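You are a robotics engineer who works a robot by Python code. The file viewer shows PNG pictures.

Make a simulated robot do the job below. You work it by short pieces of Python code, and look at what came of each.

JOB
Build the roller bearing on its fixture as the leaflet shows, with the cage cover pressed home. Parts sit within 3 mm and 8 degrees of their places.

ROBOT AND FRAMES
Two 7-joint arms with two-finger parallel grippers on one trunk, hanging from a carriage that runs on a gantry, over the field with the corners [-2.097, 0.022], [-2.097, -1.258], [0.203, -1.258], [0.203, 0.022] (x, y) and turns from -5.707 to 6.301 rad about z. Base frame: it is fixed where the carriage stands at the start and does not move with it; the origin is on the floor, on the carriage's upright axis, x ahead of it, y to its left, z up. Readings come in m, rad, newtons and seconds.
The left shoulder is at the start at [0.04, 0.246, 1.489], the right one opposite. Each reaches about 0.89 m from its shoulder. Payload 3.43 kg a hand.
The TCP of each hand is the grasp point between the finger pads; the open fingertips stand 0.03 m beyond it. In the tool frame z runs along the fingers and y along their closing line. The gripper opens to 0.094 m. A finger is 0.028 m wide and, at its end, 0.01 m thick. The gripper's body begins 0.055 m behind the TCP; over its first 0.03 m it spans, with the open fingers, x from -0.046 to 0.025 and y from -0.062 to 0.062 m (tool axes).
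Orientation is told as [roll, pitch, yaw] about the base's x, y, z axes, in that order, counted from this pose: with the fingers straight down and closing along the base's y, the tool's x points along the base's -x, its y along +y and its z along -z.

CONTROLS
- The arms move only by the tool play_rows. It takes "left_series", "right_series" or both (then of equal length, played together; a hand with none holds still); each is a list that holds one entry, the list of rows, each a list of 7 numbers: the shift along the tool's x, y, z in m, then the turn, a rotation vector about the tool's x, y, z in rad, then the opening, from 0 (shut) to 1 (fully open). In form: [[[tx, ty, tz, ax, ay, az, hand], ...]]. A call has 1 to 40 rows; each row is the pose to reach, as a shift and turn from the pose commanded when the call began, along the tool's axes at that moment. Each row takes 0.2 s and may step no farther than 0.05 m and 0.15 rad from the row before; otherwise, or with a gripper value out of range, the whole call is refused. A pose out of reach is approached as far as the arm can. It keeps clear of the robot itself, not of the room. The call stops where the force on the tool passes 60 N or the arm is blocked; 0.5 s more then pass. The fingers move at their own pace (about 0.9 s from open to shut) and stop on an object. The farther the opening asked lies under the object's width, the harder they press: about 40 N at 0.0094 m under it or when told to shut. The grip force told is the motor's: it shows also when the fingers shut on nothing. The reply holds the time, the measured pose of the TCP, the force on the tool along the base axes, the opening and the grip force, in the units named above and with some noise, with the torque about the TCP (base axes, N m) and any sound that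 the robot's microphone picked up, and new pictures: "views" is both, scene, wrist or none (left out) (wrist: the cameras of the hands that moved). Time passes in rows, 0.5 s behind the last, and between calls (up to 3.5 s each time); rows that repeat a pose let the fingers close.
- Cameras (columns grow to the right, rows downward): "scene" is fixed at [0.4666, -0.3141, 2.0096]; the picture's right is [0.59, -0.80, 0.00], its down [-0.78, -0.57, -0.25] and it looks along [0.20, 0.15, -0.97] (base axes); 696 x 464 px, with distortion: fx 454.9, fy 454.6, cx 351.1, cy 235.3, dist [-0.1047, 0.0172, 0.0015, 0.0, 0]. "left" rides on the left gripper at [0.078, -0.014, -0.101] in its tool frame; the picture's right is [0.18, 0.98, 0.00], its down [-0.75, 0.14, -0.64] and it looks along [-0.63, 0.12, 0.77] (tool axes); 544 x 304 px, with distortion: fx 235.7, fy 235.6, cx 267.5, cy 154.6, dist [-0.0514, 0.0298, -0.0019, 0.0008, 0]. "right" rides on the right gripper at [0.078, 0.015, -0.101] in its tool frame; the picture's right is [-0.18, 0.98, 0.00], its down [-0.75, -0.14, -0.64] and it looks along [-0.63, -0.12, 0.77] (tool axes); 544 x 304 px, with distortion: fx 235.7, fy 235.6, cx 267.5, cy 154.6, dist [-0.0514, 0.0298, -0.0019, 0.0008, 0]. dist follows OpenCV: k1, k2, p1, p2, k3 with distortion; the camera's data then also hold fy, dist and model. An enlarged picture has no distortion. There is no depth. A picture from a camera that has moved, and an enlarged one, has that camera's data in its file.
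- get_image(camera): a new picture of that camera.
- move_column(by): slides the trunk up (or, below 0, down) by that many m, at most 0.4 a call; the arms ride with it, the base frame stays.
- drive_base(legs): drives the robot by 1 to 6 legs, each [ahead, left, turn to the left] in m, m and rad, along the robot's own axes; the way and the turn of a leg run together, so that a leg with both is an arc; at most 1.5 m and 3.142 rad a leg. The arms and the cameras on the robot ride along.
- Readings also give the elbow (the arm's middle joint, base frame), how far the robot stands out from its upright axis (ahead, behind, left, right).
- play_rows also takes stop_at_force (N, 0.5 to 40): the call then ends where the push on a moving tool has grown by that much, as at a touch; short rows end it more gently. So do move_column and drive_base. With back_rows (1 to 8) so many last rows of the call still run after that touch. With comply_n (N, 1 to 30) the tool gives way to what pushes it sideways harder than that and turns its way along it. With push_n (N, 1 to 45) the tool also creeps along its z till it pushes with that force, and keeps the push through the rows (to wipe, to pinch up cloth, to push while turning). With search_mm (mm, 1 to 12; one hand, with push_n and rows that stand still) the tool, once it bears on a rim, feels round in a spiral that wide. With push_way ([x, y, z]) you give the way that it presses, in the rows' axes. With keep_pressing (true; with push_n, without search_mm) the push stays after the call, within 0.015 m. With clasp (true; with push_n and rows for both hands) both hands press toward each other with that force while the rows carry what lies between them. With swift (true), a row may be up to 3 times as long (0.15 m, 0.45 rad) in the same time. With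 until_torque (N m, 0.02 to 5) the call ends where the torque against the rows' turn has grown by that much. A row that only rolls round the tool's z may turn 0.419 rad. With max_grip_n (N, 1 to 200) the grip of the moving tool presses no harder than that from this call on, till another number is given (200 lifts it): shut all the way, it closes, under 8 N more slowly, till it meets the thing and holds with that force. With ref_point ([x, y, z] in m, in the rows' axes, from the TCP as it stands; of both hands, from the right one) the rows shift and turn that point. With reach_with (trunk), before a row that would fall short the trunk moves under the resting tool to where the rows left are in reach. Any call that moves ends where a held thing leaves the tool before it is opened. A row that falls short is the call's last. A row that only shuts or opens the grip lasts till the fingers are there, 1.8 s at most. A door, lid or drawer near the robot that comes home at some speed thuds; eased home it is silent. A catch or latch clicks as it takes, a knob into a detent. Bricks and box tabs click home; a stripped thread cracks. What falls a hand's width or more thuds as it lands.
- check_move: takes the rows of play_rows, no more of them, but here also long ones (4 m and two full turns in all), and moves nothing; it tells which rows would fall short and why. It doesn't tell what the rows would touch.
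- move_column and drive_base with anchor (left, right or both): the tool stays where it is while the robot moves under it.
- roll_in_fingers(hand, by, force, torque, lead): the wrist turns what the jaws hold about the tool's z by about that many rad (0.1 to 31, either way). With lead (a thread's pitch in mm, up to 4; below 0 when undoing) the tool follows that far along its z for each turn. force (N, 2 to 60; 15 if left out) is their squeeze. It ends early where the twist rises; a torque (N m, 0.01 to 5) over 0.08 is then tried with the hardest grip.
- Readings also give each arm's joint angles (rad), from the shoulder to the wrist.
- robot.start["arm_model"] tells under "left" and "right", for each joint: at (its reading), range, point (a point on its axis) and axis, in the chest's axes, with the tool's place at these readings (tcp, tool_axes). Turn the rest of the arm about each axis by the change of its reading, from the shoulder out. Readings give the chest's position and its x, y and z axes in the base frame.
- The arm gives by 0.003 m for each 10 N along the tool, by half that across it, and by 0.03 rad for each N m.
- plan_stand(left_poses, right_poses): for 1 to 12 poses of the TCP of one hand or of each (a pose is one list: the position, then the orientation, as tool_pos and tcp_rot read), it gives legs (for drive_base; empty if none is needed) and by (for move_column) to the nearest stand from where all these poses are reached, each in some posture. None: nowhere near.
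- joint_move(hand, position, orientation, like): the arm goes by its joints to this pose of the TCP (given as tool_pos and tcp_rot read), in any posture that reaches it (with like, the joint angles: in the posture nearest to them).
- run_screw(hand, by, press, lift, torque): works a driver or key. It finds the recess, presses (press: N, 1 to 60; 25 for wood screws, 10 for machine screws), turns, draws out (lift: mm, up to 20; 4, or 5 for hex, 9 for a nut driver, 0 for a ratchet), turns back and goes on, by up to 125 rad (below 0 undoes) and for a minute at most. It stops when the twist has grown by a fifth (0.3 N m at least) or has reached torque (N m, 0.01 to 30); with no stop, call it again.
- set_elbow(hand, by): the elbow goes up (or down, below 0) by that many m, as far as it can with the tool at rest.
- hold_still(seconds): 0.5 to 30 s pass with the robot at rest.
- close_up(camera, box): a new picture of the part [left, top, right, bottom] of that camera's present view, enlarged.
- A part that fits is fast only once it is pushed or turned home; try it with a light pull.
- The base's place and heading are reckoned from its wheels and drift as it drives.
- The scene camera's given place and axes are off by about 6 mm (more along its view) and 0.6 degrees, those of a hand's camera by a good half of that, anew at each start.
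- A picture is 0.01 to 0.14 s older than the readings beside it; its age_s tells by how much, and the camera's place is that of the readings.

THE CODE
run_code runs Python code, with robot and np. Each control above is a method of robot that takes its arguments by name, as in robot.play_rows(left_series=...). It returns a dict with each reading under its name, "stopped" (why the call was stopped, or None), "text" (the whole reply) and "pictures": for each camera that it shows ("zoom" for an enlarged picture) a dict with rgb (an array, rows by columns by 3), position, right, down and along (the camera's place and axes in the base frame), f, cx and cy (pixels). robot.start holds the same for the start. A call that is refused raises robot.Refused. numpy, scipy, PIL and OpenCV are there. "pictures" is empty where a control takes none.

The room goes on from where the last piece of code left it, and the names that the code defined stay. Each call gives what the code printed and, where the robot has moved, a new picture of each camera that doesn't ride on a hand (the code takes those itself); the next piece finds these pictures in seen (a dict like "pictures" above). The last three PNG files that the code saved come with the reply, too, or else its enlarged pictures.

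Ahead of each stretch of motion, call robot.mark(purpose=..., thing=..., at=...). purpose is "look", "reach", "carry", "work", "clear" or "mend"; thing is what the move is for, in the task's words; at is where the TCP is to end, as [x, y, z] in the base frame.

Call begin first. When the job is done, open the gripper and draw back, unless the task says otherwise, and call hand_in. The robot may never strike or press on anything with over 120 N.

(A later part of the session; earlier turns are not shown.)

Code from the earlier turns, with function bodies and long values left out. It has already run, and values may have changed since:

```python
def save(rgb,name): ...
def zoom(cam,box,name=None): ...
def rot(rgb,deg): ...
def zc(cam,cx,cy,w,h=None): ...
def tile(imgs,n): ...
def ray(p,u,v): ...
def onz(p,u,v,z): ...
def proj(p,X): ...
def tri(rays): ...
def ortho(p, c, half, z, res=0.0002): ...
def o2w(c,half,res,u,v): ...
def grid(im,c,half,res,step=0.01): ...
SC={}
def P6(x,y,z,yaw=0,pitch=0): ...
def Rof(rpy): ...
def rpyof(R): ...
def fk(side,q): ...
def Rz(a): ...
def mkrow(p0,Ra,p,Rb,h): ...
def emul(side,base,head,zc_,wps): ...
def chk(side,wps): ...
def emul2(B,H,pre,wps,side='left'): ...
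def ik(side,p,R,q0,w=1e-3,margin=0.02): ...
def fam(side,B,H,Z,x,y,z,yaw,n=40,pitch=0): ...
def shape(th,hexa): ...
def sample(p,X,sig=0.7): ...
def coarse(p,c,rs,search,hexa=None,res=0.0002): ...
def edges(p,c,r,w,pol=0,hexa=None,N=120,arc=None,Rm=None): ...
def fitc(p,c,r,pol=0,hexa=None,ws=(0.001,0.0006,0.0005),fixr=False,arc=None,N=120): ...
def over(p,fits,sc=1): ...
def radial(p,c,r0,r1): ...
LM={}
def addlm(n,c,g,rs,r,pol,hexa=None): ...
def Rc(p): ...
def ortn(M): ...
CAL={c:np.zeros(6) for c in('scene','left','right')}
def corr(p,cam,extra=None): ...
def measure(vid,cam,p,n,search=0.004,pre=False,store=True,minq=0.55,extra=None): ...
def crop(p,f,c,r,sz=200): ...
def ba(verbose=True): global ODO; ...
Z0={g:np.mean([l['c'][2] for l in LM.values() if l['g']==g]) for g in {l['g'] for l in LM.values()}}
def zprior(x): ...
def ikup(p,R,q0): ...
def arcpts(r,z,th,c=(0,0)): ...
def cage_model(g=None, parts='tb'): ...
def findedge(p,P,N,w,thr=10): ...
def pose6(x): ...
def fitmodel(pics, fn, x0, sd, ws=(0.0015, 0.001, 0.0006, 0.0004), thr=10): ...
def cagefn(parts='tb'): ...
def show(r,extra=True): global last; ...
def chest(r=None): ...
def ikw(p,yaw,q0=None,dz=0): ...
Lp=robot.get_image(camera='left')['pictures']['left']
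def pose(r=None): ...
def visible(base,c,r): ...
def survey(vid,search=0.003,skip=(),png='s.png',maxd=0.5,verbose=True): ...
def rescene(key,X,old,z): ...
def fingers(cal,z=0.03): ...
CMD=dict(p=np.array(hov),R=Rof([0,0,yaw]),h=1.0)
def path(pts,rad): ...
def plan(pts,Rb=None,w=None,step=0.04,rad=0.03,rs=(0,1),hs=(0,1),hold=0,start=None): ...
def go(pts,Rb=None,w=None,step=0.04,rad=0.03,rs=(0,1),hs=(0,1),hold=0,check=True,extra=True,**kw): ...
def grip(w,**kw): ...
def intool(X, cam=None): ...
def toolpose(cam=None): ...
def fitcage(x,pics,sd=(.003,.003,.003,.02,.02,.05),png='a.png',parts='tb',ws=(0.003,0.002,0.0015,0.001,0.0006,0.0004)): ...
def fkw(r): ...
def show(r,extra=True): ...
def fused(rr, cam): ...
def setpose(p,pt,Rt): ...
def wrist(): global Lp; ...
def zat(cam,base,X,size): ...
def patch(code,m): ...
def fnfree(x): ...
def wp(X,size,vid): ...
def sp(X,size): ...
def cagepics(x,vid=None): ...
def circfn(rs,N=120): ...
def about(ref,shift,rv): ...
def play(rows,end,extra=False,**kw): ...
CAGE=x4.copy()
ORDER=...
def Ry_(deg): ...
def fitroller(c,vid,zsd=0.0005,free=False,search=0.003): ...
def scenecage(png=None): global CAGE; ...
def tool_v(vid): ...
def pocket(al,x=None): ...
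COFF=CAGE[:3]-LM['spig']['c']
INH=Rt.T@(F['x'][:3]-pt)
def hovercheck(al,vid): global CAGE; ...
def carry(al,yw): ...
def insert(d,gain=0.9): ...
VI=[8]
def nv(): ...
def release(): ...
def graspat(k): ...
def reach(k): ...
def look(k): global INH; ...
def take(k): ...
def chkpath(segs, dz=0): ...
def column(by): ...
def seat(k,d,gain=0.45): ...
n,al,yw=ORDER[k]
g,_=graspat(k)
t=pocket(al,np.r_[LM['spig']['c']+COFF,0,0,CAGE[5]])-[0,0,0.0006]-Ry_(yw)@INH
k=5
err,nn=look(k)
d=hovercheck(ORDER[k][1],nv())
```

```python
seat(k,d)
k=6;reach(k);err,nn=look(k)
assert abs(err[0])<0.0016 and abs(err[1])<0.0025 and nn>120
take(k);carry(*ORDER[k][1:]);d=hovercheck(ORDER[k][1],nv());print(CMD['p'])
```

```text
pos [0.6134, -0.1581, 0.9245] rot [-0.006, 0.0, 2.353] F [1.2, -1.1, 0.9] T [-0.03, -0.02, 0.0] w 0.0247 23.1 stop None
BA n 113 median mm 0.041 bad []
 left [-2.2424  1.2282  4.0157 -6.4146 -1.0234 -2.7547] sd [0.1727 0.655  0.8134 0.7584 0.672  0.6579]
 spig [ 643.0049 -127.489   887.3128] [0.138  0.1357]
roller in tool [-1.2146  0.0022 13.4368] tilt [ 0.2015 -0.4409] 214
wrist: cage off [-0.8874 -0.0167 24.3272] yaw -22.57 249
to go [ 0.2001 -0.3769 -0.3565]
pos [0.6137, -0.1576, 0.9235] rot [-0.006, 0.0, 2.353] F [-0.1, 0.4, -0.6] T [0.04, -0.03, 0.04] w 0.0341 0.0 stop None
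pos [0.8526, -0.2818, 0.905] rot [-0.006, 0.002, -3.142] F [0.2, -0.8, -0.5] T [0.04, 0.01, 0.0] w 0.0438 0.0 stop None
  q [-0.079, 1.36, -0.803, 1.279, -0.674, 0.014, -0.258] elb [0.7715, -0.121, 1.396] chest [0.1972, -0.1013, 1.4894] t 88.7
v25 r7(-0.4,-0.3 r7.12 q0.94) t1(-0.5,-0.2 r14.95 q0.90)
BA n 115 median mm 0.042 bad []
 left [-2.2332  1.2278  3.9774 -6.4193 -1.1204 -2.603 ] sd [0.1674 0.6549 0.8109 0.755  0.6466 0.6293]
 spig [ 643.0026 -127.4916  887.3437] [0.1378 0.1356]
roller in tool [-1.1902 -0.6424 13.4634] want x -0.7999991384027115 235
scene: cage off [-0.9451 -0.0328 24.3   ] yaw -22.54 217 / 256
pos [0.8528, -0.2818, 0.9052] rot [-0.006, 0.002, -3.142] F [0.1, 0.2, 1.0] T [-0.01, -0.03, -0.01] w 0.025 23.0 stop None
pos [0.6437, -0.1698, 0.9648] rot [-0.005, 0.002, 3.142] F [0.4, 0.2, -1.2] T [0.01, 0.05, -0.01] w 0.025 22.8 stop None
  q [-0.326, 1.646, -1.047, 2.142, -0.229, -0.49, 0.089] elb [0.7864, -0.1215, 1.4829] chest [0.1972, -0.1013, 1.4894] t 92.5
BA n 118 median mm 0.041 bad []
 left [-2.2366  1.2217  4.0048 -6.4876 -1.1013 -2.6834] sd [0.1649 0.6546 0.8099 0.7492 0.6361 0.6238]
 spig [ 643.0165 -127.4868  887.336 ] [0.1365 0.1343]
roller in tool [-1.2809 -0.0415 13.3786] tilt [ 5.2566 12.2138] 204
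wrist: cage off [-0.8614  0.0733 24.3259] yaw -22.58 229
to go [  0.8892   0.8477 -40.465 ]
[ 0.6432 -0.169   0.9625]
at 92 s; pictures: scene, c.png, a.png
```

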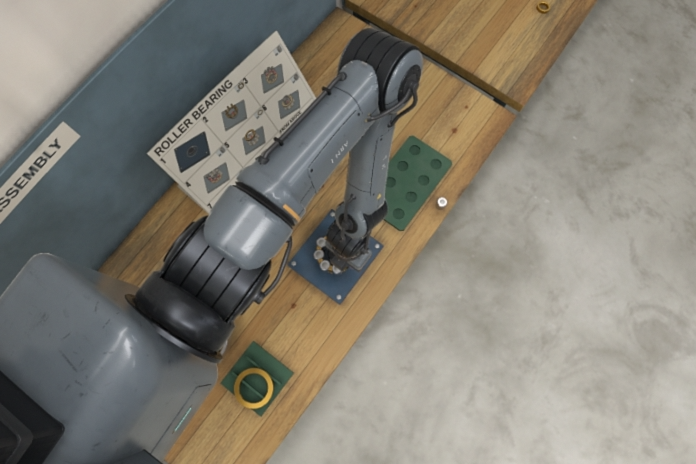

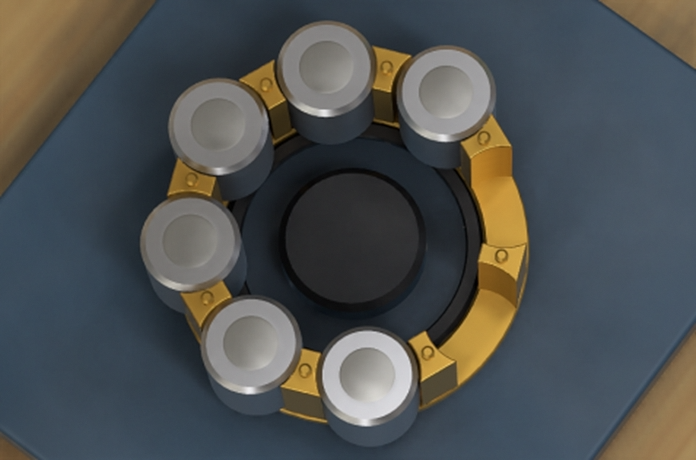

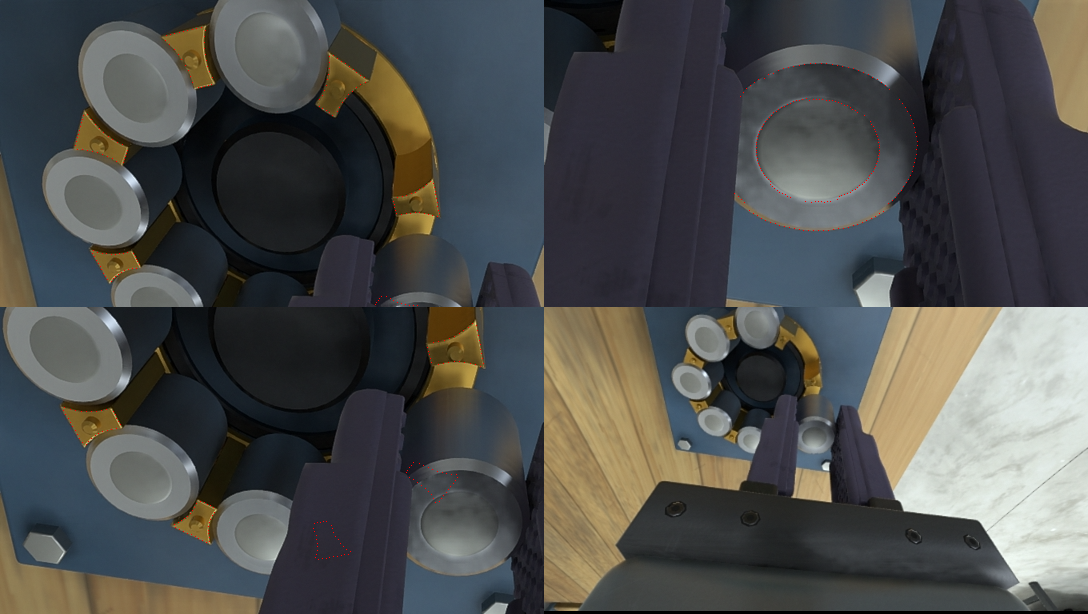

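```python
print(fingers(CAL['left'])*1e3)
seat(k,d)
k=7;reach(k);err,nn=look(k)
assert abs(err[0])<0.0009 and abs(err[1])<0.0025 and nn>120
take(k);carry(*ORDER[k][1:]);d=hovercheck(ORDER[k][1],nv());print(CMD['p'])
```

```text
[[ 13.9328 -47.7804  30.    ]
 [-14.4289 -47.9245  30.    ]
 [ 13.5523  47.866   30.    ]
 [-13.847   48.1473  30.    ]]
pos [0.6428, -0.1698, 0.9262] rot [-0.005, 0.002, 3.142] F [0.2, -0.8, -0.1] T [-0.01, 0.01, 0.02] w 0.025 23.5 stop stopped in row 11 (left hand): the force on the tool changed by as much as was asked; the commanded pose now lies on the row's line, as far along as the tool got
BA n 120 median mm 0.041 bad []
 left [-2.2409  1.2163  4.0018 -6.4792 -1.078  -2.654 ] sd [0.1625 0.6545 0.8091 0.7473 0.6269 0.6206]
 spig [ 643.0093 -127.4899  887.3462] [0.1355 0.1333]
roller in tool [-1.3751  0.0225 13.761 ] tilt [ 3.3122 -3.5538] 208
wrist: cage off [-0.7948 -0.0602 24.4662] yaw -22.50 243
to go [-0.1391  0.488  -0.6431]
pos [0.6429, -0.1697, 0.9262] rot [-0.005, 0.002, 3.142] F [-0.3, -0.3, 0.3] T [0.01, 0.0, 0.01] w 0.0339 0.1 stop None
pos [0.9212, -0.2683, 0.9026] rot [-0.002, 0.004, -2.362] F [0.3, 0.0, -0.4] T [0.02, -0.04, -0.04] w 0.0441 0.1 stop None
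  q [0.038, 1.279, -0.838, 0.951, -0.749, 0.161, 0.311] elb [0.7636, -0.1329, 1.3683] chest [0.1972, -0.1013, 1.4894] t 99.1
v28 r6(-0.1,0.6 r7.10 q1.00) b1(0.4,0.2 r5.44 q0.70) t1(0.1,0.3 r14.91 q0.93) t3(-0.0,0.3 r14.89 q0.81)
BA n 124 median mm 0.039 bad []
 left [-2.2201  1.2343  4.0557 -6.3523 -1.1043 -2.675 ] sd [0.1532 0.654  0.8045 0.7206 0.5906 0.5888]
 spig [ 642.9971 -127.4964  887.313 ] [0.1345 0.1322]
roller in tool [ 0.4597  0.7218 11.7684] want x 0.0 240
scene: cage off [-0.9704 -0.0328 24.3   ] yaw -22.53 216 / 256
pos [0.9214, -0.2681, 0.9026] rot [-0.001, 0.005, -2.36] F [-0.2, 0.9, 1.4] T [-0.01, 0.03, 0.02] w 0.0247 22.5 stop None
pos [0.6695, -0.1604, 0.9592] rot [-0.001, 0.005, -2.36] F [-0.3, -0.6, -1.0] T [0.0, -0.03, 0.01] w 0.0247 22.6 stop None
  q [-0.333, 1.676, -1.094, 2.086, -0.159, -0.415, 0.838] elb [0.7849, -0.1236, 1.495] chest [0.1971, -0.1013, 1.4894] t 102.9
BA n 127 median mm 0.039 bad []
 left [-2.2116  1.2695  3.9711 -6.2119 -1.2138 -2.7157] sd [0.151  0.6539 0.8036 0.7157 0.5865 0.5855]
 spig [ 643.0266 -127.5337  887.3658] [0.1323 0.1304]
roller in tool [-0.0341  0.0854 12.1227] tilt [0.349  0.4386] 217
wrist: cage off [-1.0041  0.0601 24.2754] yaw -22.57 239
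to go [  1.7733   2.1737 -37.607 ]
[ 0.671  -0.1572  0.9608]
at 103 s; pictures: scene, c.png, a.png
```

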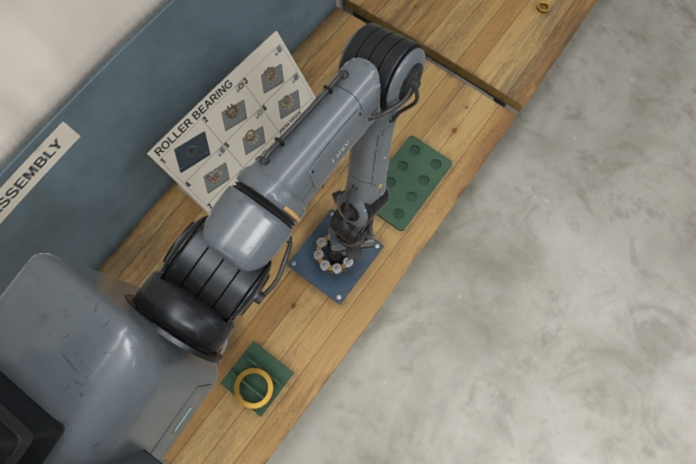

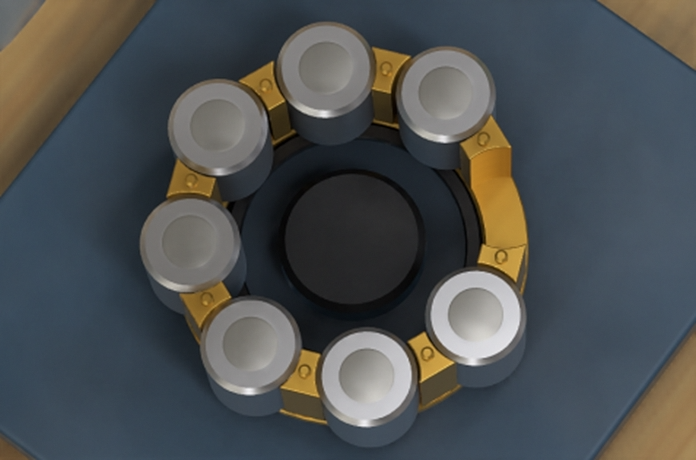

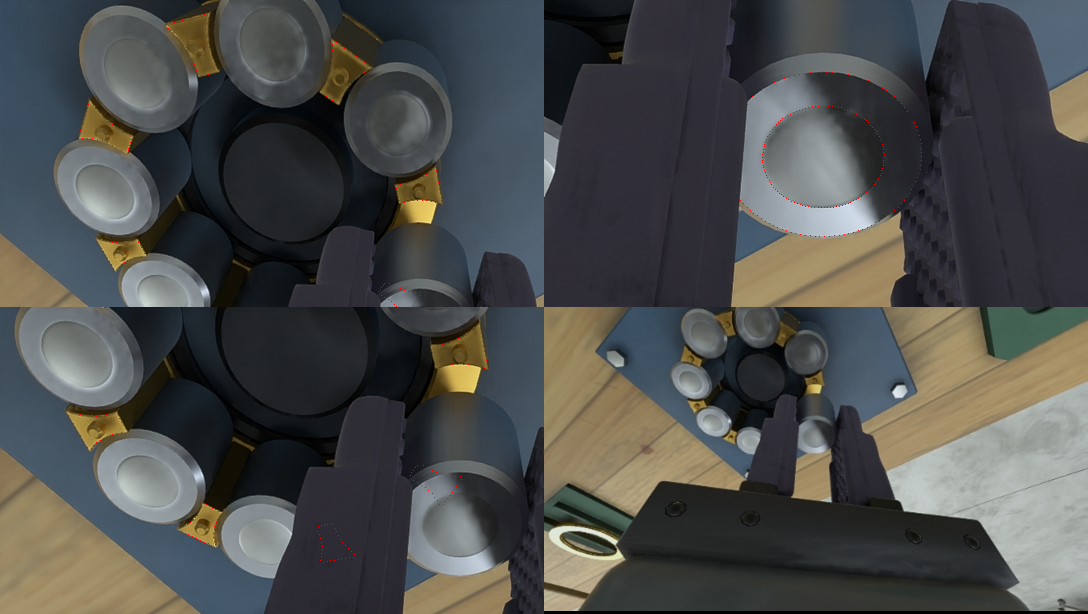

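```python
go([CMD['p']+np.r_[0.75*d[:2],-0.0025]],step=0.002,extra=False)
d=hovercheck(ORDER[k][1],nv())
assert np.linalg.norm(d[:2])<0.0015
insert(d,0.5);d2=hovercheck(ORDER[k][1],nv());print(CMD['p'],rpyof(CMD['R']))
```

```text
pos [0.6731, -0.1568, 0.9582] rot [-0.001, 0.005, -2.36] F [-0.9, -0.3, -2.1] T [0.03, -0.01, 0.0] w 0.0247 22.2 stop None
BA n 130 median mm 0.039 bad []
 left [-2.2152  1.2711  3.985  -6.1994 -1.2148 -2.7513] sd [0.1493 0.6537 0.8026 0.7118 0.5835 0.583 ]
 spig [ 643.0273 -127.5303  887.3811] [0.1304 0.1288]
roller in tool [ 0.0054  0.0723 12.0638] tilt [0.0935 1.3086] 214
wrist: cage off [-0.9696  0.1341 24.3055] yaw -22.58 232
to go [ -1.1314   0.0124 -34.8422]
pos [0.6718, -0.1565, 0.9226] rot [-0.001, 0.005, -2.36] F [-1.8, -2.0, 0.9] T [-0.06, 0.06, -0.02] w 0.0247 22.4 stop None
BA n 133 median mm 0.039 bad []
 left [-2.2224  1.2802  4.0096 -6.1751 -1.2108 -2.7615] sd [0.1474 0.6535 0.8016 0.7089 0.5806 0.5805]
 spig [ 643.0251 -127.5137  887.3675] [0.1287 0.1274]
roller in tool [-0.019   0.0726 12.0658] tilt [-0.2669  1.9857] 214
wrist: cage off [-0.9232  0.1098 24.3442] yaw -22.56 259
to go [ 0.2104 -0.2934 -0.1739]
[ 0.6718 -0.1556  0.9231] [ 0.      0.     -2.3562]
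at 106 s; pictures: scene, a.png
```

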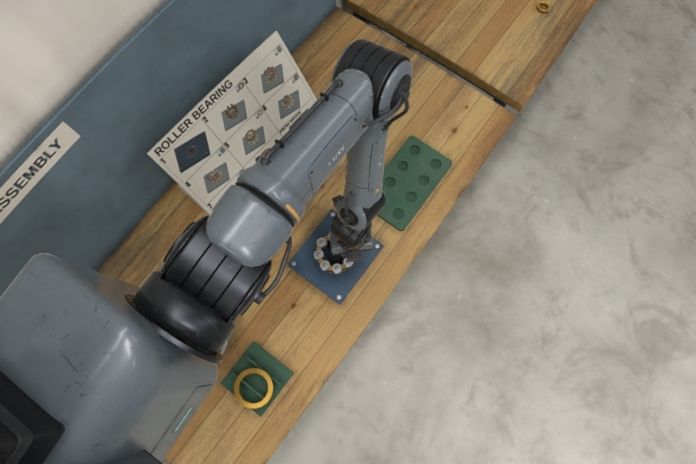

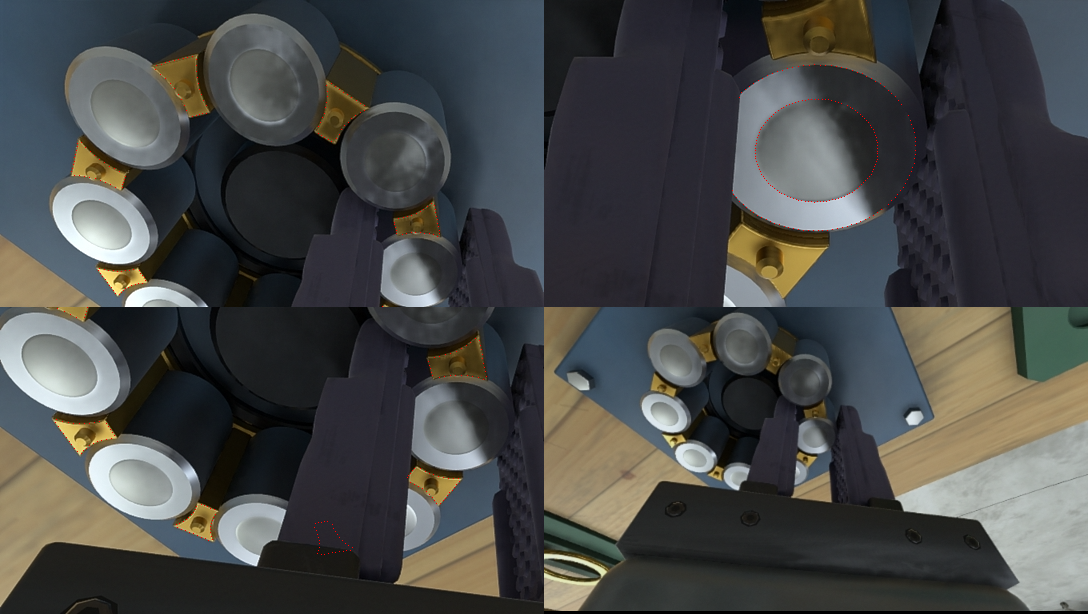

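```python
v='v%d'%VI[0]
print(LM['cover']['c'])
q=wp(LM['cover']['c'],0.10,v)
qs=corr(SC['cover'],'scene')
best=None
uvc=proj(qs,LM['cover']['c'])[0]
for z in np.arange(0.864,0.886,0.001):
    F=fitmodel([q,qs],circfn([(0.0360,0),(0.0474,0)]),np.r_[onz(qs,*uvc,z),0,0,0,0],[.001,.001,.001,1e-6,1e-6,.0005,.0005],ws=(0.0015,0.001,0.0006))
    if best is None or F['n']>best['n']: best=F
print(best['x']*1e3,best['n'],len(best['uv'][0]))
cov=best['x']
save(over(q,[best['uv'][0]],2),'a.png')
q2=wp(cov[:3]+[0.04,0,0],0.03,v);q3=wp(cov[:3]+[-0.035,0,0],0.03,v)
def ringlines(q,c,r,zs):
    th=np.linspace(0,2*np.pi,240);return [proj(q,arcpts(r,z,th)[0]+c) for z in zs]
save(tile([over(q2,ringlines(q2,cov[:3],0.0474,[0,-0.005]),2),over(q3,ringlines(q3,cov[:3],0.036,[0,-0.005]),2)],1),'b.png')
save(over(sp(cov[:3],0.15),[],2),'c.png')
```

```text
[ 0.2607 -0.1669  0.8715]
[ 261.8534 -167.825   878.4658    0.       -0.       -0.2921   -0.2391] 309 82
at 106 s; pictures: a.png, b.png, c.png
```

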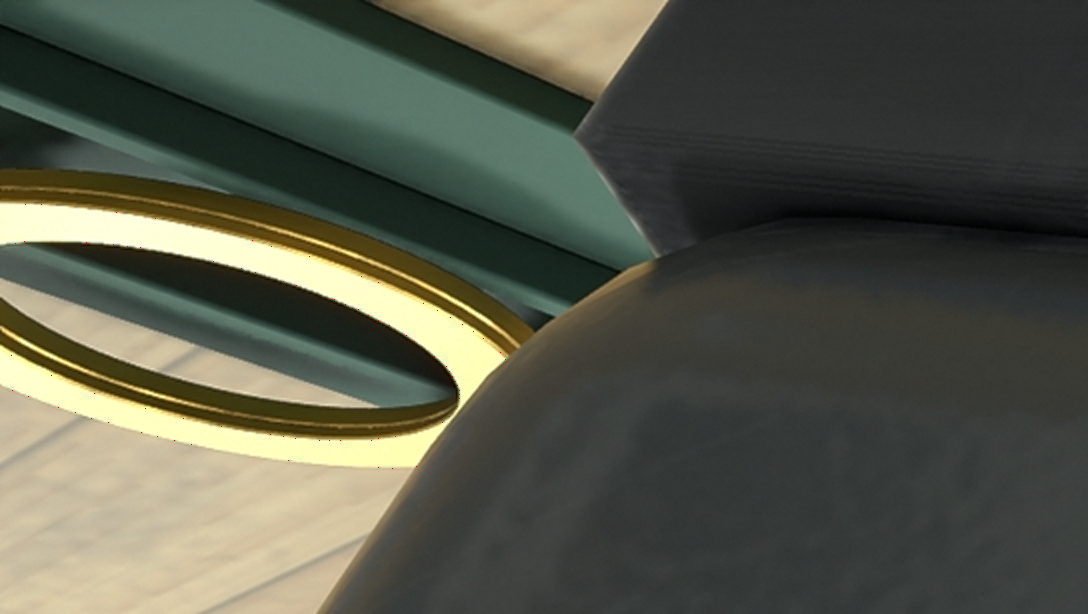

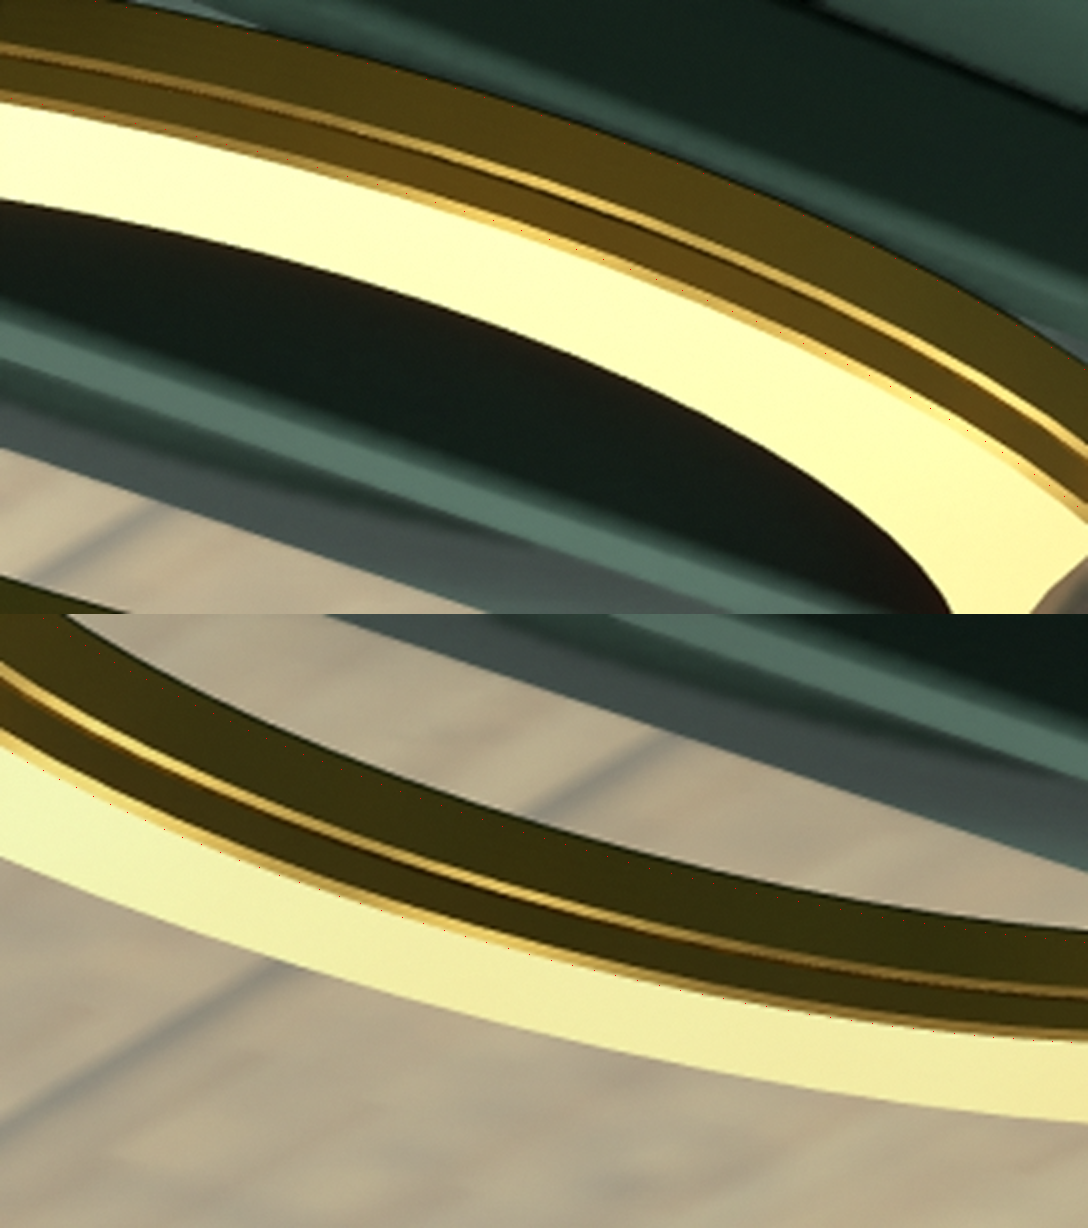

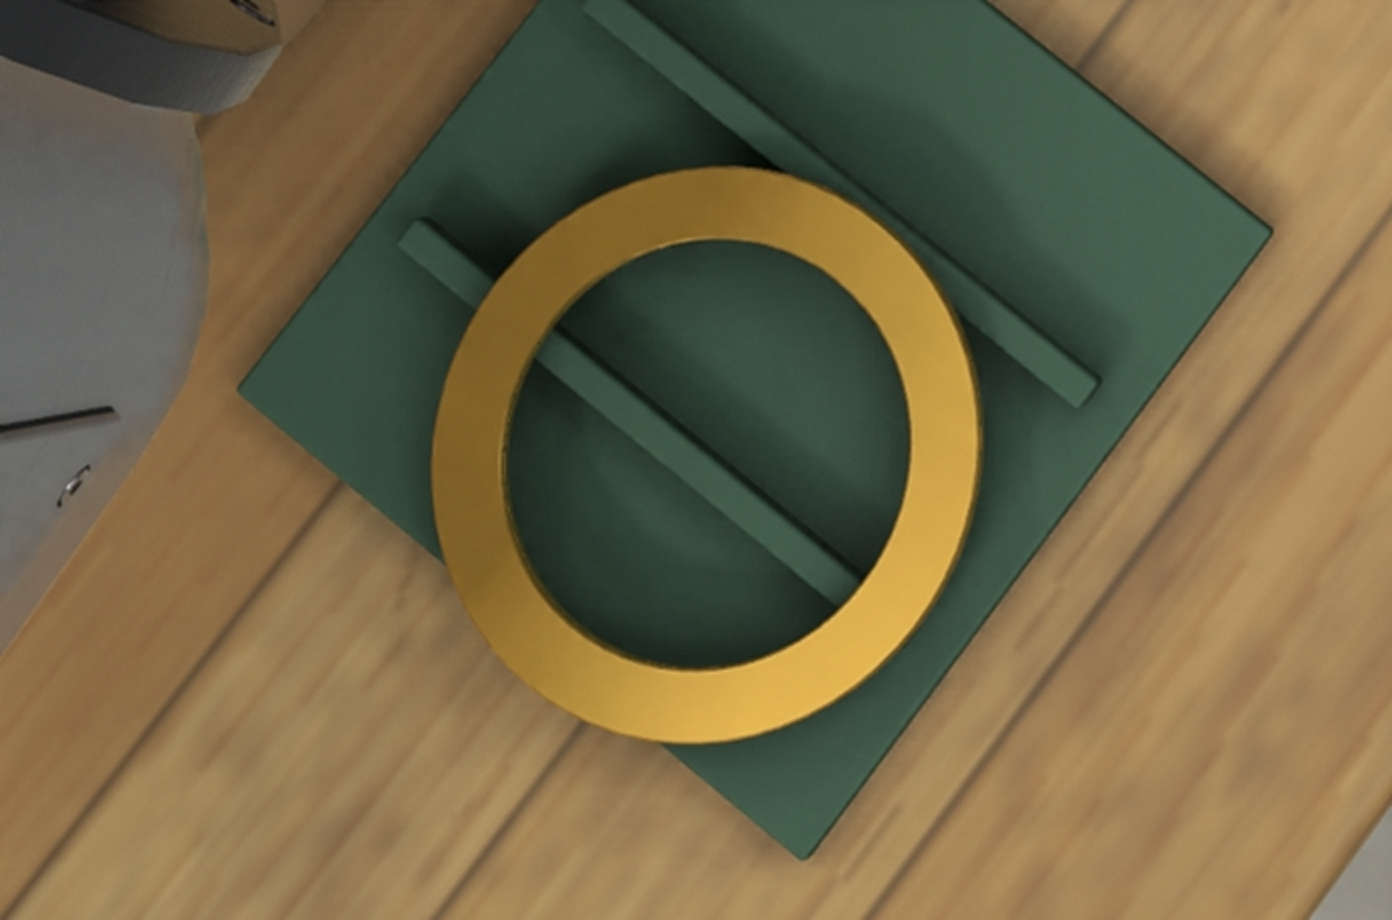

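```python
LM['cover']['c']=cov[:3].copy();LM['cover']['r']=0.04716;LM['cover']['rs']=[0.0357,0.04716];Z0['cover']=Z0['roll']-0.0128
# resync the aim with the mean of the last readings
CMD['R']=Rof([0.0,0.003,-2.359])
ag=np.radians(157.5);ug=np.array([np.cos(ag),np.sin(ag),0]);yw=-112.5
gv=cov[:3]+0.040*ug+[0,0,0.0248]
tv=np.r_[CAGE[:2],CAGE[2]+0.005+0.0248]+0.040*ug
print(gv,tv)
txt=chkpath([(np.r_[CMD['p'][:2],0.97],-135),((0.5,-0.15,0.955),-125),(gv+[0,0,0.03],yw),(gv,yw),(gv+[0,0,0.03],yw),(tv+[-0.1,0,0.02],yw),(tv+[0,0,0.015],yw),(tv,yw)]);print(txt)
for p in (gv,gv+[0,0,0.03]):
    q_,e=ikw(p,np.radians(yw),last['left_joint angles']);c,Rch=chest();print(np.round(q_,2),e,c+Rch@fk('left',q_)[2][3])
assert txt.startswith('every')
release()
robot.mark(purpose='reach',thing='cage cover',at=gv.tolist())
go([np.r_[CMD['p'][:2],0.972],gv+[0,0,0.04],gv+[0,0,0.012]],Ry_(yw),w=0.028,rad=0.022,rs=(0.15,0.8),hs=(0.2,0.6))
v=nv();survey(v);ba(False);save(over(Lp,[],2),'l.png');scenecage('c.png')
```

```text
[ 0.2249 -0.1525  0.9033] [ 0.6051 -0.1121  0.9415]
every row is in reach
[-0.03  0.49 -1.51  1.92 -0.   -1.43  1.06] 3.3609394719057067e-07 [ 0.5758 -0.1126  1.1756]
[-0.03  0.5  -1.51  2.01 -0.   -1.51  1.06] 3.459053959485086e-07 [ 0.5811 -0.112   1.1779]
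pos [0.6724, -0.1553, 0.9239] rot [-0.001, 0.005, -2.36] F [-0.1, -0.2, -0.1] T [-0.03, 0.01, -0.02] w 0.0337 0.2 stop None
pos [0.2263, -0.1525, 0.916] rot [0.0, 0.0, -1.963] F [0.1, -0.5, -1.2] T [-0.01, 0.0, -0.03] w 0.0278 0.1 stop None
  q [-0.031, 0.494, -1.463, 1.955, -0.187, -1.459, 1.21] elb [0.5771, -0.1108, 1.1742] chest [0.1972, -0.1013, 1.4893] t 110.4
v32 cover(-0.3,0.2 r47.36 q0.68)
BA n 134 median mm 0.039 bad []
 left [-2.22    1.2731  4.0053 -6.1931 -1.1999 -2.7877] sd [0.1472 0.653  0.8015 0.7061 0.579  0.5722]
 spig [ 643.0184 -127.5176  887.3559] [0.1264 0.1265]
scene: cage off [-0.8974 -0.0111 24.3   ] yaw -22.55 158 / 256
at 110 s; pictures: scene, s.png, l.png, c.png
```

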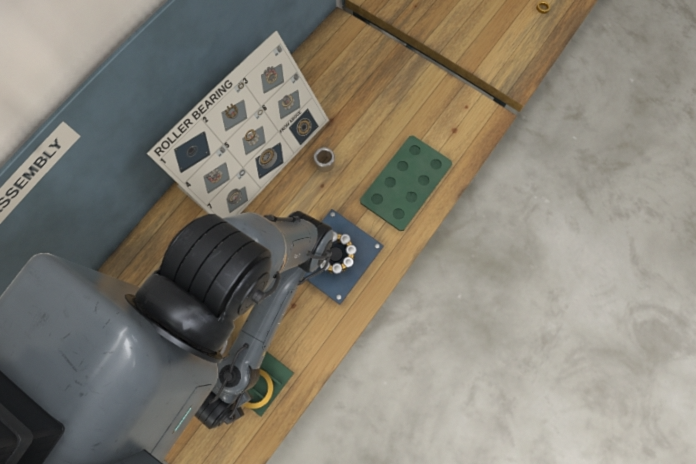

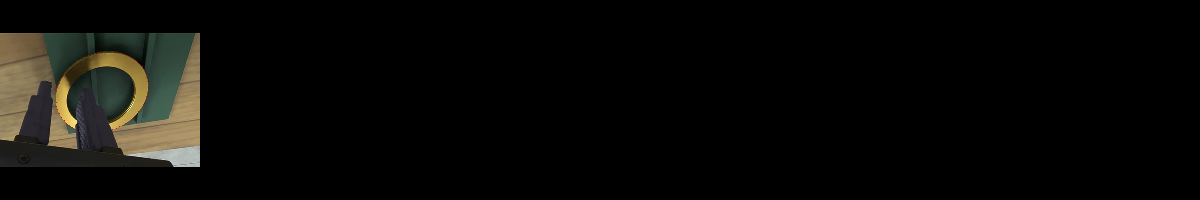

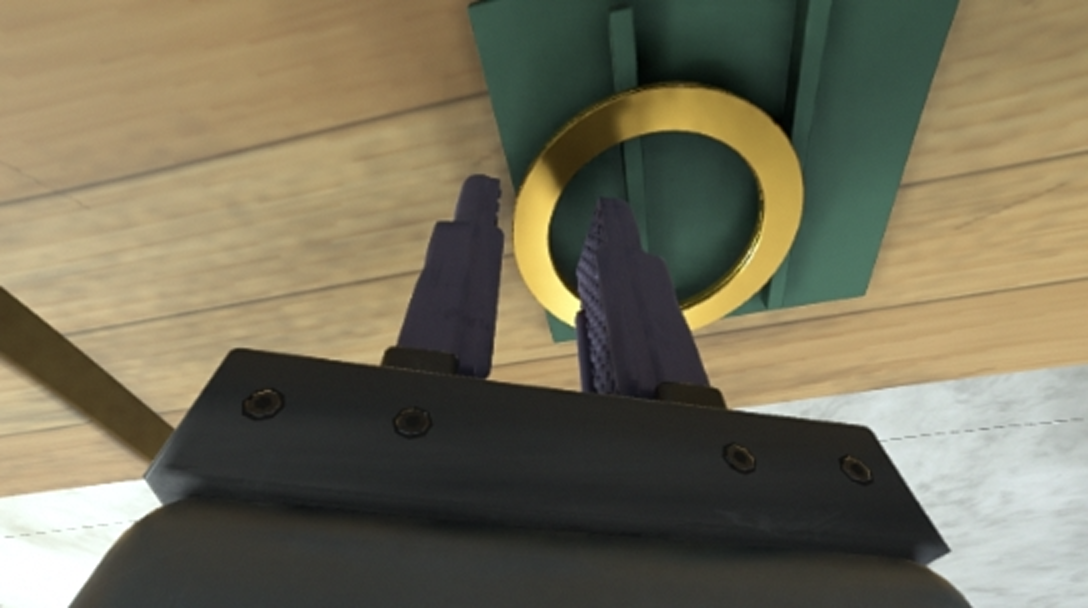

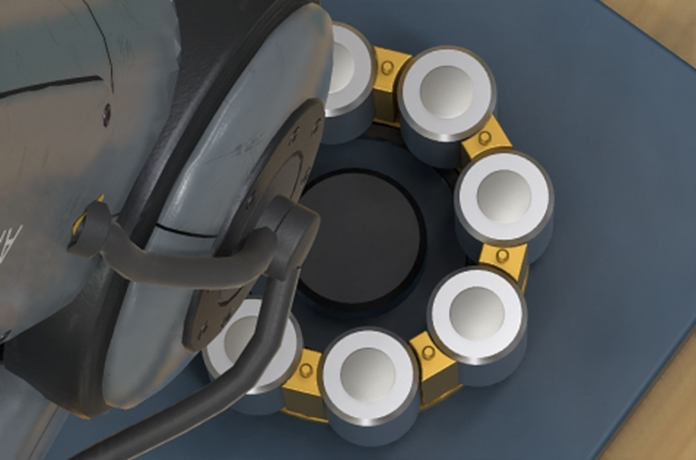

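```python
def revfn(outer,inner,campos,N=120,extra=()):
    # outline of a turned part; x = centre, tilt, (outer, inner radius offsets)
    th=np.linspace(0,2*np.pi,N,endpoint=False);n0=np.c_[np.cos(th),np.sin(th),0*th];sel={}
    def fn(x):
        Rm=pose6(np.r_[x[:5],0]);o=Rm.T@(campos-x[:3]);P=[]
        for i,(prof,sg) in enumerate(((outer,1),(inner,-1))):
            if prof is None: continue
            pr=np.array(prof,float)*1e-3
            if len(x)>5: pr[:,0]+=x[5+i]
            Q=n0[:,None]*pr[None,:,0,None]+np.array([0,0,1])*pr[None,:,1,None]
            if i not in sel:
                D=Q-o;G=o+D*(-o[2]/D[...,2])[...,None];sel[i]=(sg*np.linalg.norm(G[...,:2],axis=2)).argmax(1)
            P.append(Q[np.arange(N),sel[i]])
        for r_,z_ in extra: P.append(n0*r_*1e-3+[0,0,z_*1e-3])
        Nn=np.tile(n0,(len(P),1));return np.concatenate(P)@Rm.T+x[:3],Nn@Rm.T,np.cross([0,0,1],Nn)@Rm.T
    return fn
CO=np.array([(47.1,0),(47.4,-0.3),(47.4,-4.7),(47.1,-5)]);CI=np.array([(35.7,0),(35.4,-0.3),(35.4,-4.7),(35.7,-5)])
qs=corr(SC['cover'],'scene');print(LM['cover']['c'])
F=fitmodel([qs],revfn(CO,CI,qs['position']),np.r_[LM['cover']['c'],0,0,0,0],[.001,.001,1e-6,1e-6,1e-6,.001,.001],ws=(0.001,0.0006))
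print('scene',F['x']*1e3,F['n'])
def quad(c,r,size,vid):
    Rt=toolpose()[1];return [wp(c+r*(a*Rt[:,0]+b*Rt[:,1]),size,vid) for a in (0.55,-0.55) for b in (-0.5,0.5)]
pics=quad(LM['cover']['c'],0.047,0.055,v)
def fitcover(c,pics,sdz=0.002,sdt=0.005,free=False,png='a.png',ws=(0.002,0.0012,0.0007,0.0004)):
    fn=revfn(CO,CI,pics[0]['position'])
    F=fitmodel(pics,fn,np.r_[c,0,0,0,0][:7] if len(c)==3 else np.r_[c[:5],0,0],[.002,.002,sdz,sdt,sdt]+[.0005 if free else 1e-6]*2,ws=ws)
    print('cover',F['x']*1e3,'n',F['n'],'sd',F['sd'][:5]*1e3)
    if png: save(tile([over(q,[proj(q,fn(F['x'])[0])]) for q in pics],2),png)
    return F['x']
xc=fitcover(LM['cover']['c'],pics,0.0005,0.002,True)
pt,Rt=tool_v(v);print('in tool',Rt.T@(xc[:3]-pt)*1e3,pt,CMD['p'])
```

```text
[ 0.2618 -0.1678  0.8782]
scene [ 261.3606 -167.4864  878.1514   -0.       -0.       -0.4583    0.7128] 168
cover [ 261.9614 -168.5997  878.3632    0.5414    0.8112   -0.0462    0.9867] n 232 sd [0.0781 0.2967 0.4525 1.5998 1.397 ]
in tool [-0.8869 39.3362 36.95  ] [ 0.226  -0.1527  0.9153] [ 0.2249 -0.1525  0.9153]
at 110 s; pictures: a.png
```

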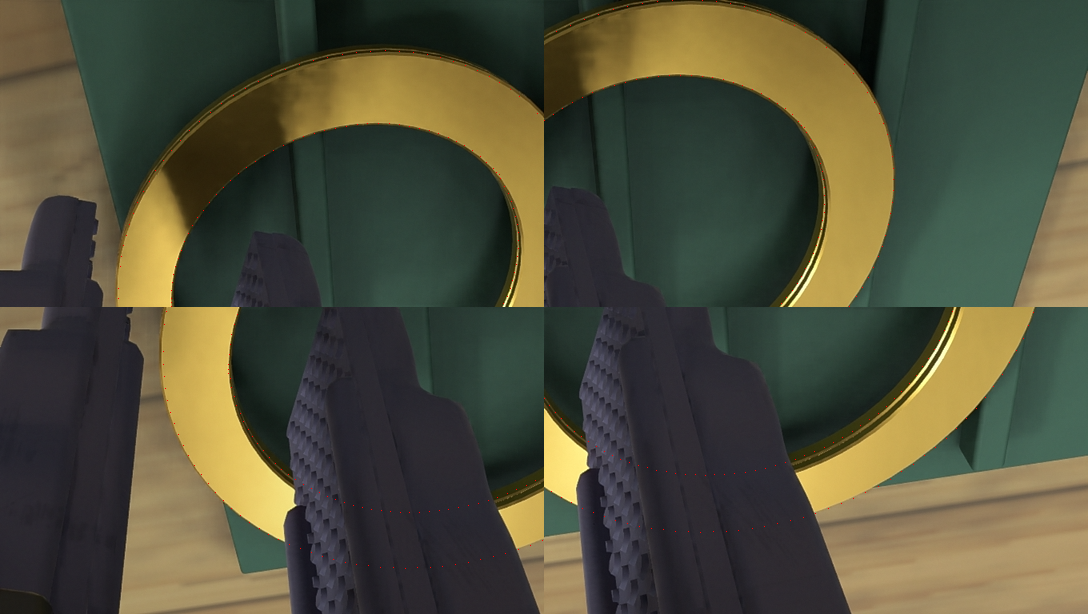

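```python
F=fitmodel([qs],circfn([(0.036,0),(0.047,0)]),np.r_[LM['cover']['c'],0,0,0,0],[.001,.001,1e-6,1e-6,1e-6,.001,.001],ws=(0.001,0.0006));print('scene',F['x']*1e3,F['n'])
CR=[0.036,0.047]
def fitcover(c,pics,sdz=0.002,sdt=0.005,free=False,png='a.png',ws=(0.002,0.0012,0.0007,0.0004)):
    fn=circfn([(CR[0],0),(CR[1],0)],180)
    F=fitmodel(pics,fn,np.r_[c,0,0,0,0][:7] if len(c)==3 else np.r_[c[:5],0,0],[.002,.002,sdz,sdt,sdt]+[.0005 if free else 1e-6]*2,ws=ws)
    print('cover',F['x']*1e3,'n',F['n'],'sd',F['sd'][:5]*1e3)
    if png: save(tile([over(q,[proj(q,fn(F['x'])[0])]) for q in pics],2),png)
    return F['x']
xc=fitcover(LM['cover']['c'],pics,1e-6,0.002,True)
print('in tool',Rt.T@(xc[:3]-pt)*1e3)
th_=[pt+Rt@np.array(a)*1e-3 for a in ((41,39,37),(0,80,37),(0,-2,37),(-33,65,37))]
fn=circfn([(0.036,0),(0.047,0)],720)
save(tile([over(q,[proj(q,fn(np.r_[xc[:5],0,0])[0])]) for q in [wp(X,0.022,v) for X in th_]],2),'b.png')
```

```text
scene [ 261.7409 -167.8069  878.1514   -0.       -0.       -0.2594    0.179 ] 228
cover [ 261.8047 -168.1333  878.1514    0.2602    1.2503    0.0331    0.4053] n 390 sd [0.0197 0.0219 0.001  1.1116 1.052 ]
in tool [-0.5162 39.0127 37.1621]
at 110 s; pictures: a.png, b.png
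```

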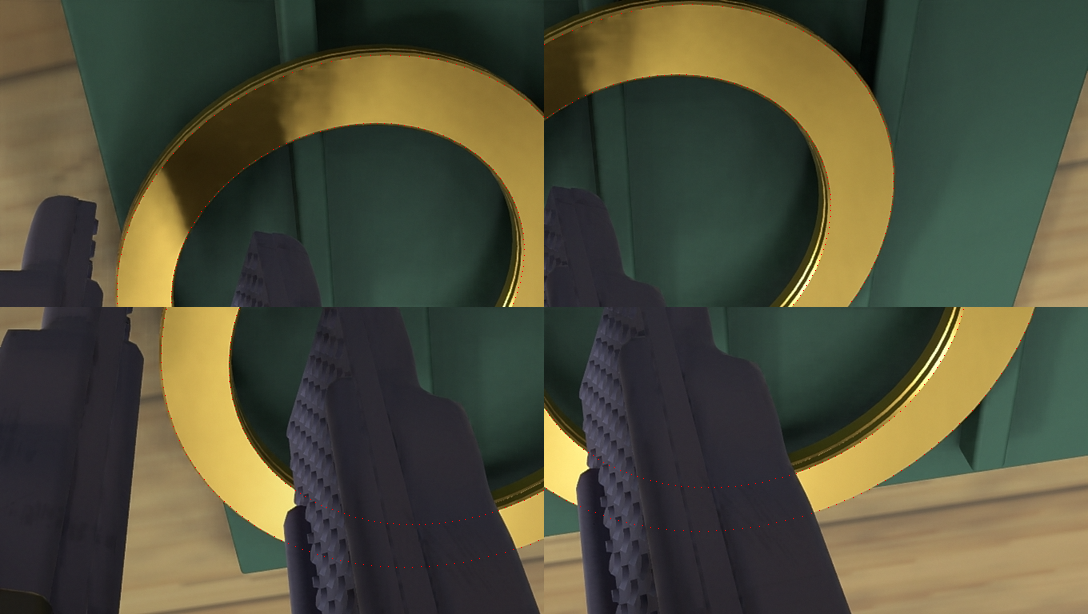

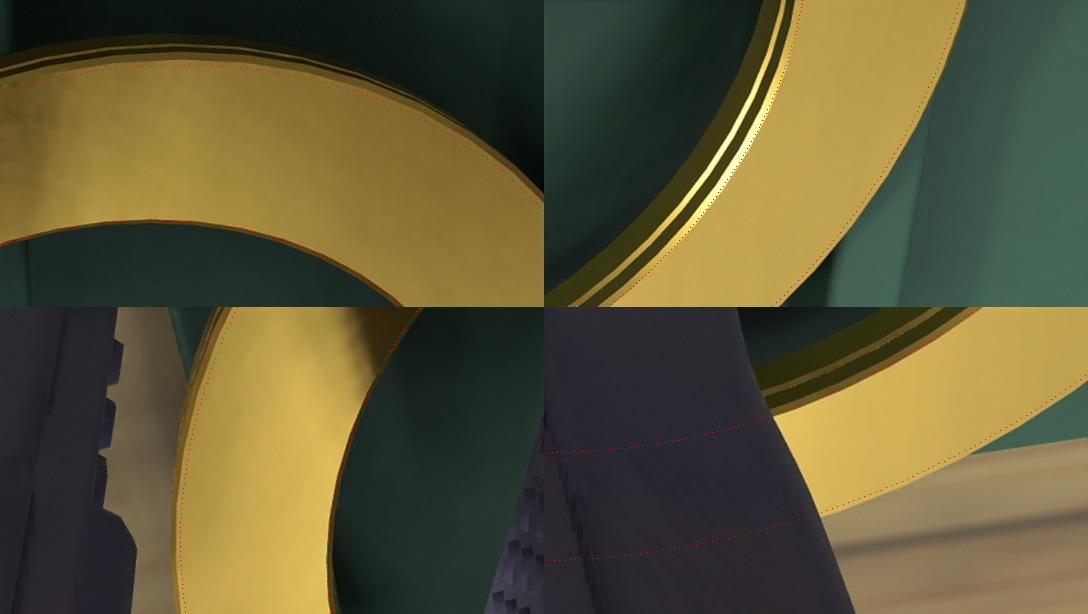

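```python
CR[:]=[0.0358,0.0471]
xc=fitcover(xc,pics,0.002,0.002,png=None);ct=Rt.T@(xc[:3]-pt);print('in tool',ct*1e3)
mv=Rt@((ct-np.array([0,0.0399,0.0248]))*[0.6,0.6,1]);print(mv*1e3)
robot.mark(purpose='reach',thing='cage cover',at=(CMD['p']+mv).tolist())
go([CMD['p']+mv],w=0.022,step=0.005,extra=False)
wrist();v=nv();pt,Rt=tool_v(v);pics=quad(LM['cover']['c'],0.047,0.055,v)
xc=fitcover(pt+Rt@[0,0.0399,0.0248],pics,0.002,0.003);ct=Rt.T@(xc[:3]-pt);print('in tool',ct*1e3)
```

```text
cover [ 261.6622 -167.5634  879.0239    0.3437    1.2242    0.       -0.    ] n 435 sd [0.0196 0.0305 0.0544 1.0793 1.0266]
in tool [-0.0437 38.6628 36.2899]
[ -0.6924   0.268  -11.49  ]
pos [0.2253, -0.1528, 0.904] rot [0.0, 0.0, -1.963] F [0.1, -0.2, -1.0] T [-0.03, 0.0, -0.01] w 0.023 0.0 stop None
cover [ 261.8112 -167.6023  878.6287    0.7437    1.0438    0.       -0.    ] n 455 sd [0.0203 0.0314 0.0543 1.0419 1.1017]
in tool [ 0.7323 39.9302 25.5981]
at 112 s; pictures: scene, a.png
```

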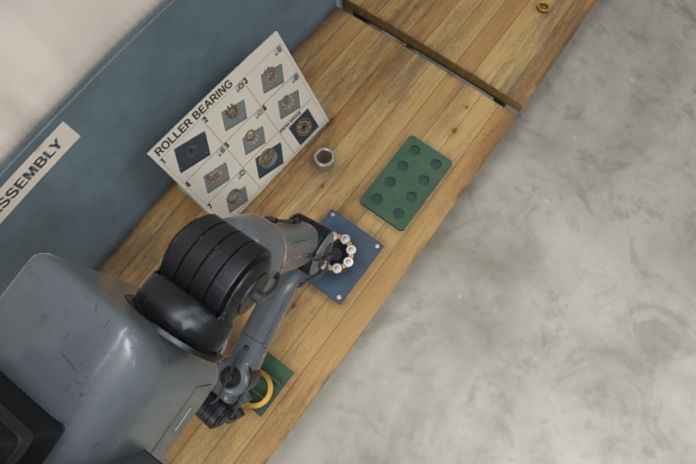

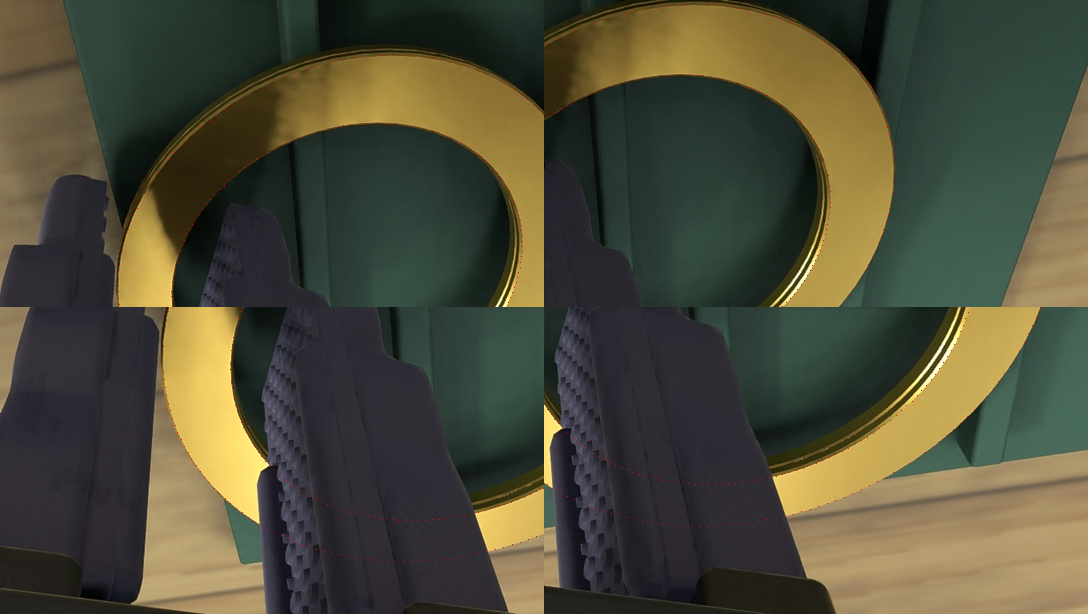

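```python
play([[0,0,0.0009,0,0,0,CMD['h']],[0,0,0.0009,0,0,0,0]],dict(p=CMD['p']+CMD['R']@[0,0,0.0009],R=CMD['R'],h=0),max_grip_n=38)
LM['cover']['live']=False
wrist();v=nv();pt,Rt=tool_v(v);pics=quad(LM['cover']['c'],0.047,0.055,v)
xc=fitcover(pt+Rt@[0,0.0399,0.0248],pics,0.002,0.02);ct=Rt.T@(xc[:3]-pt);print('in tool',ct*1e3)
```

```text
pos [0.226, -0.1525, 0.9029] rot [0.0, -0.002, -1.961] F [0.3, 0.2, 0.4] T [0.04, 0.0, 0.04] w 0.0139 39.6 stop None
cover [ 262.1715 -168.3228  878.7252   -0.8653    0.4673    0.       -0.    ] n 413 sd [0.0296 0.0418 0.0773 1.1567 1.3016]
in tool [ 0.3201 40.2106 24.5919]
at 112 s; pictures: scene, a.png
```

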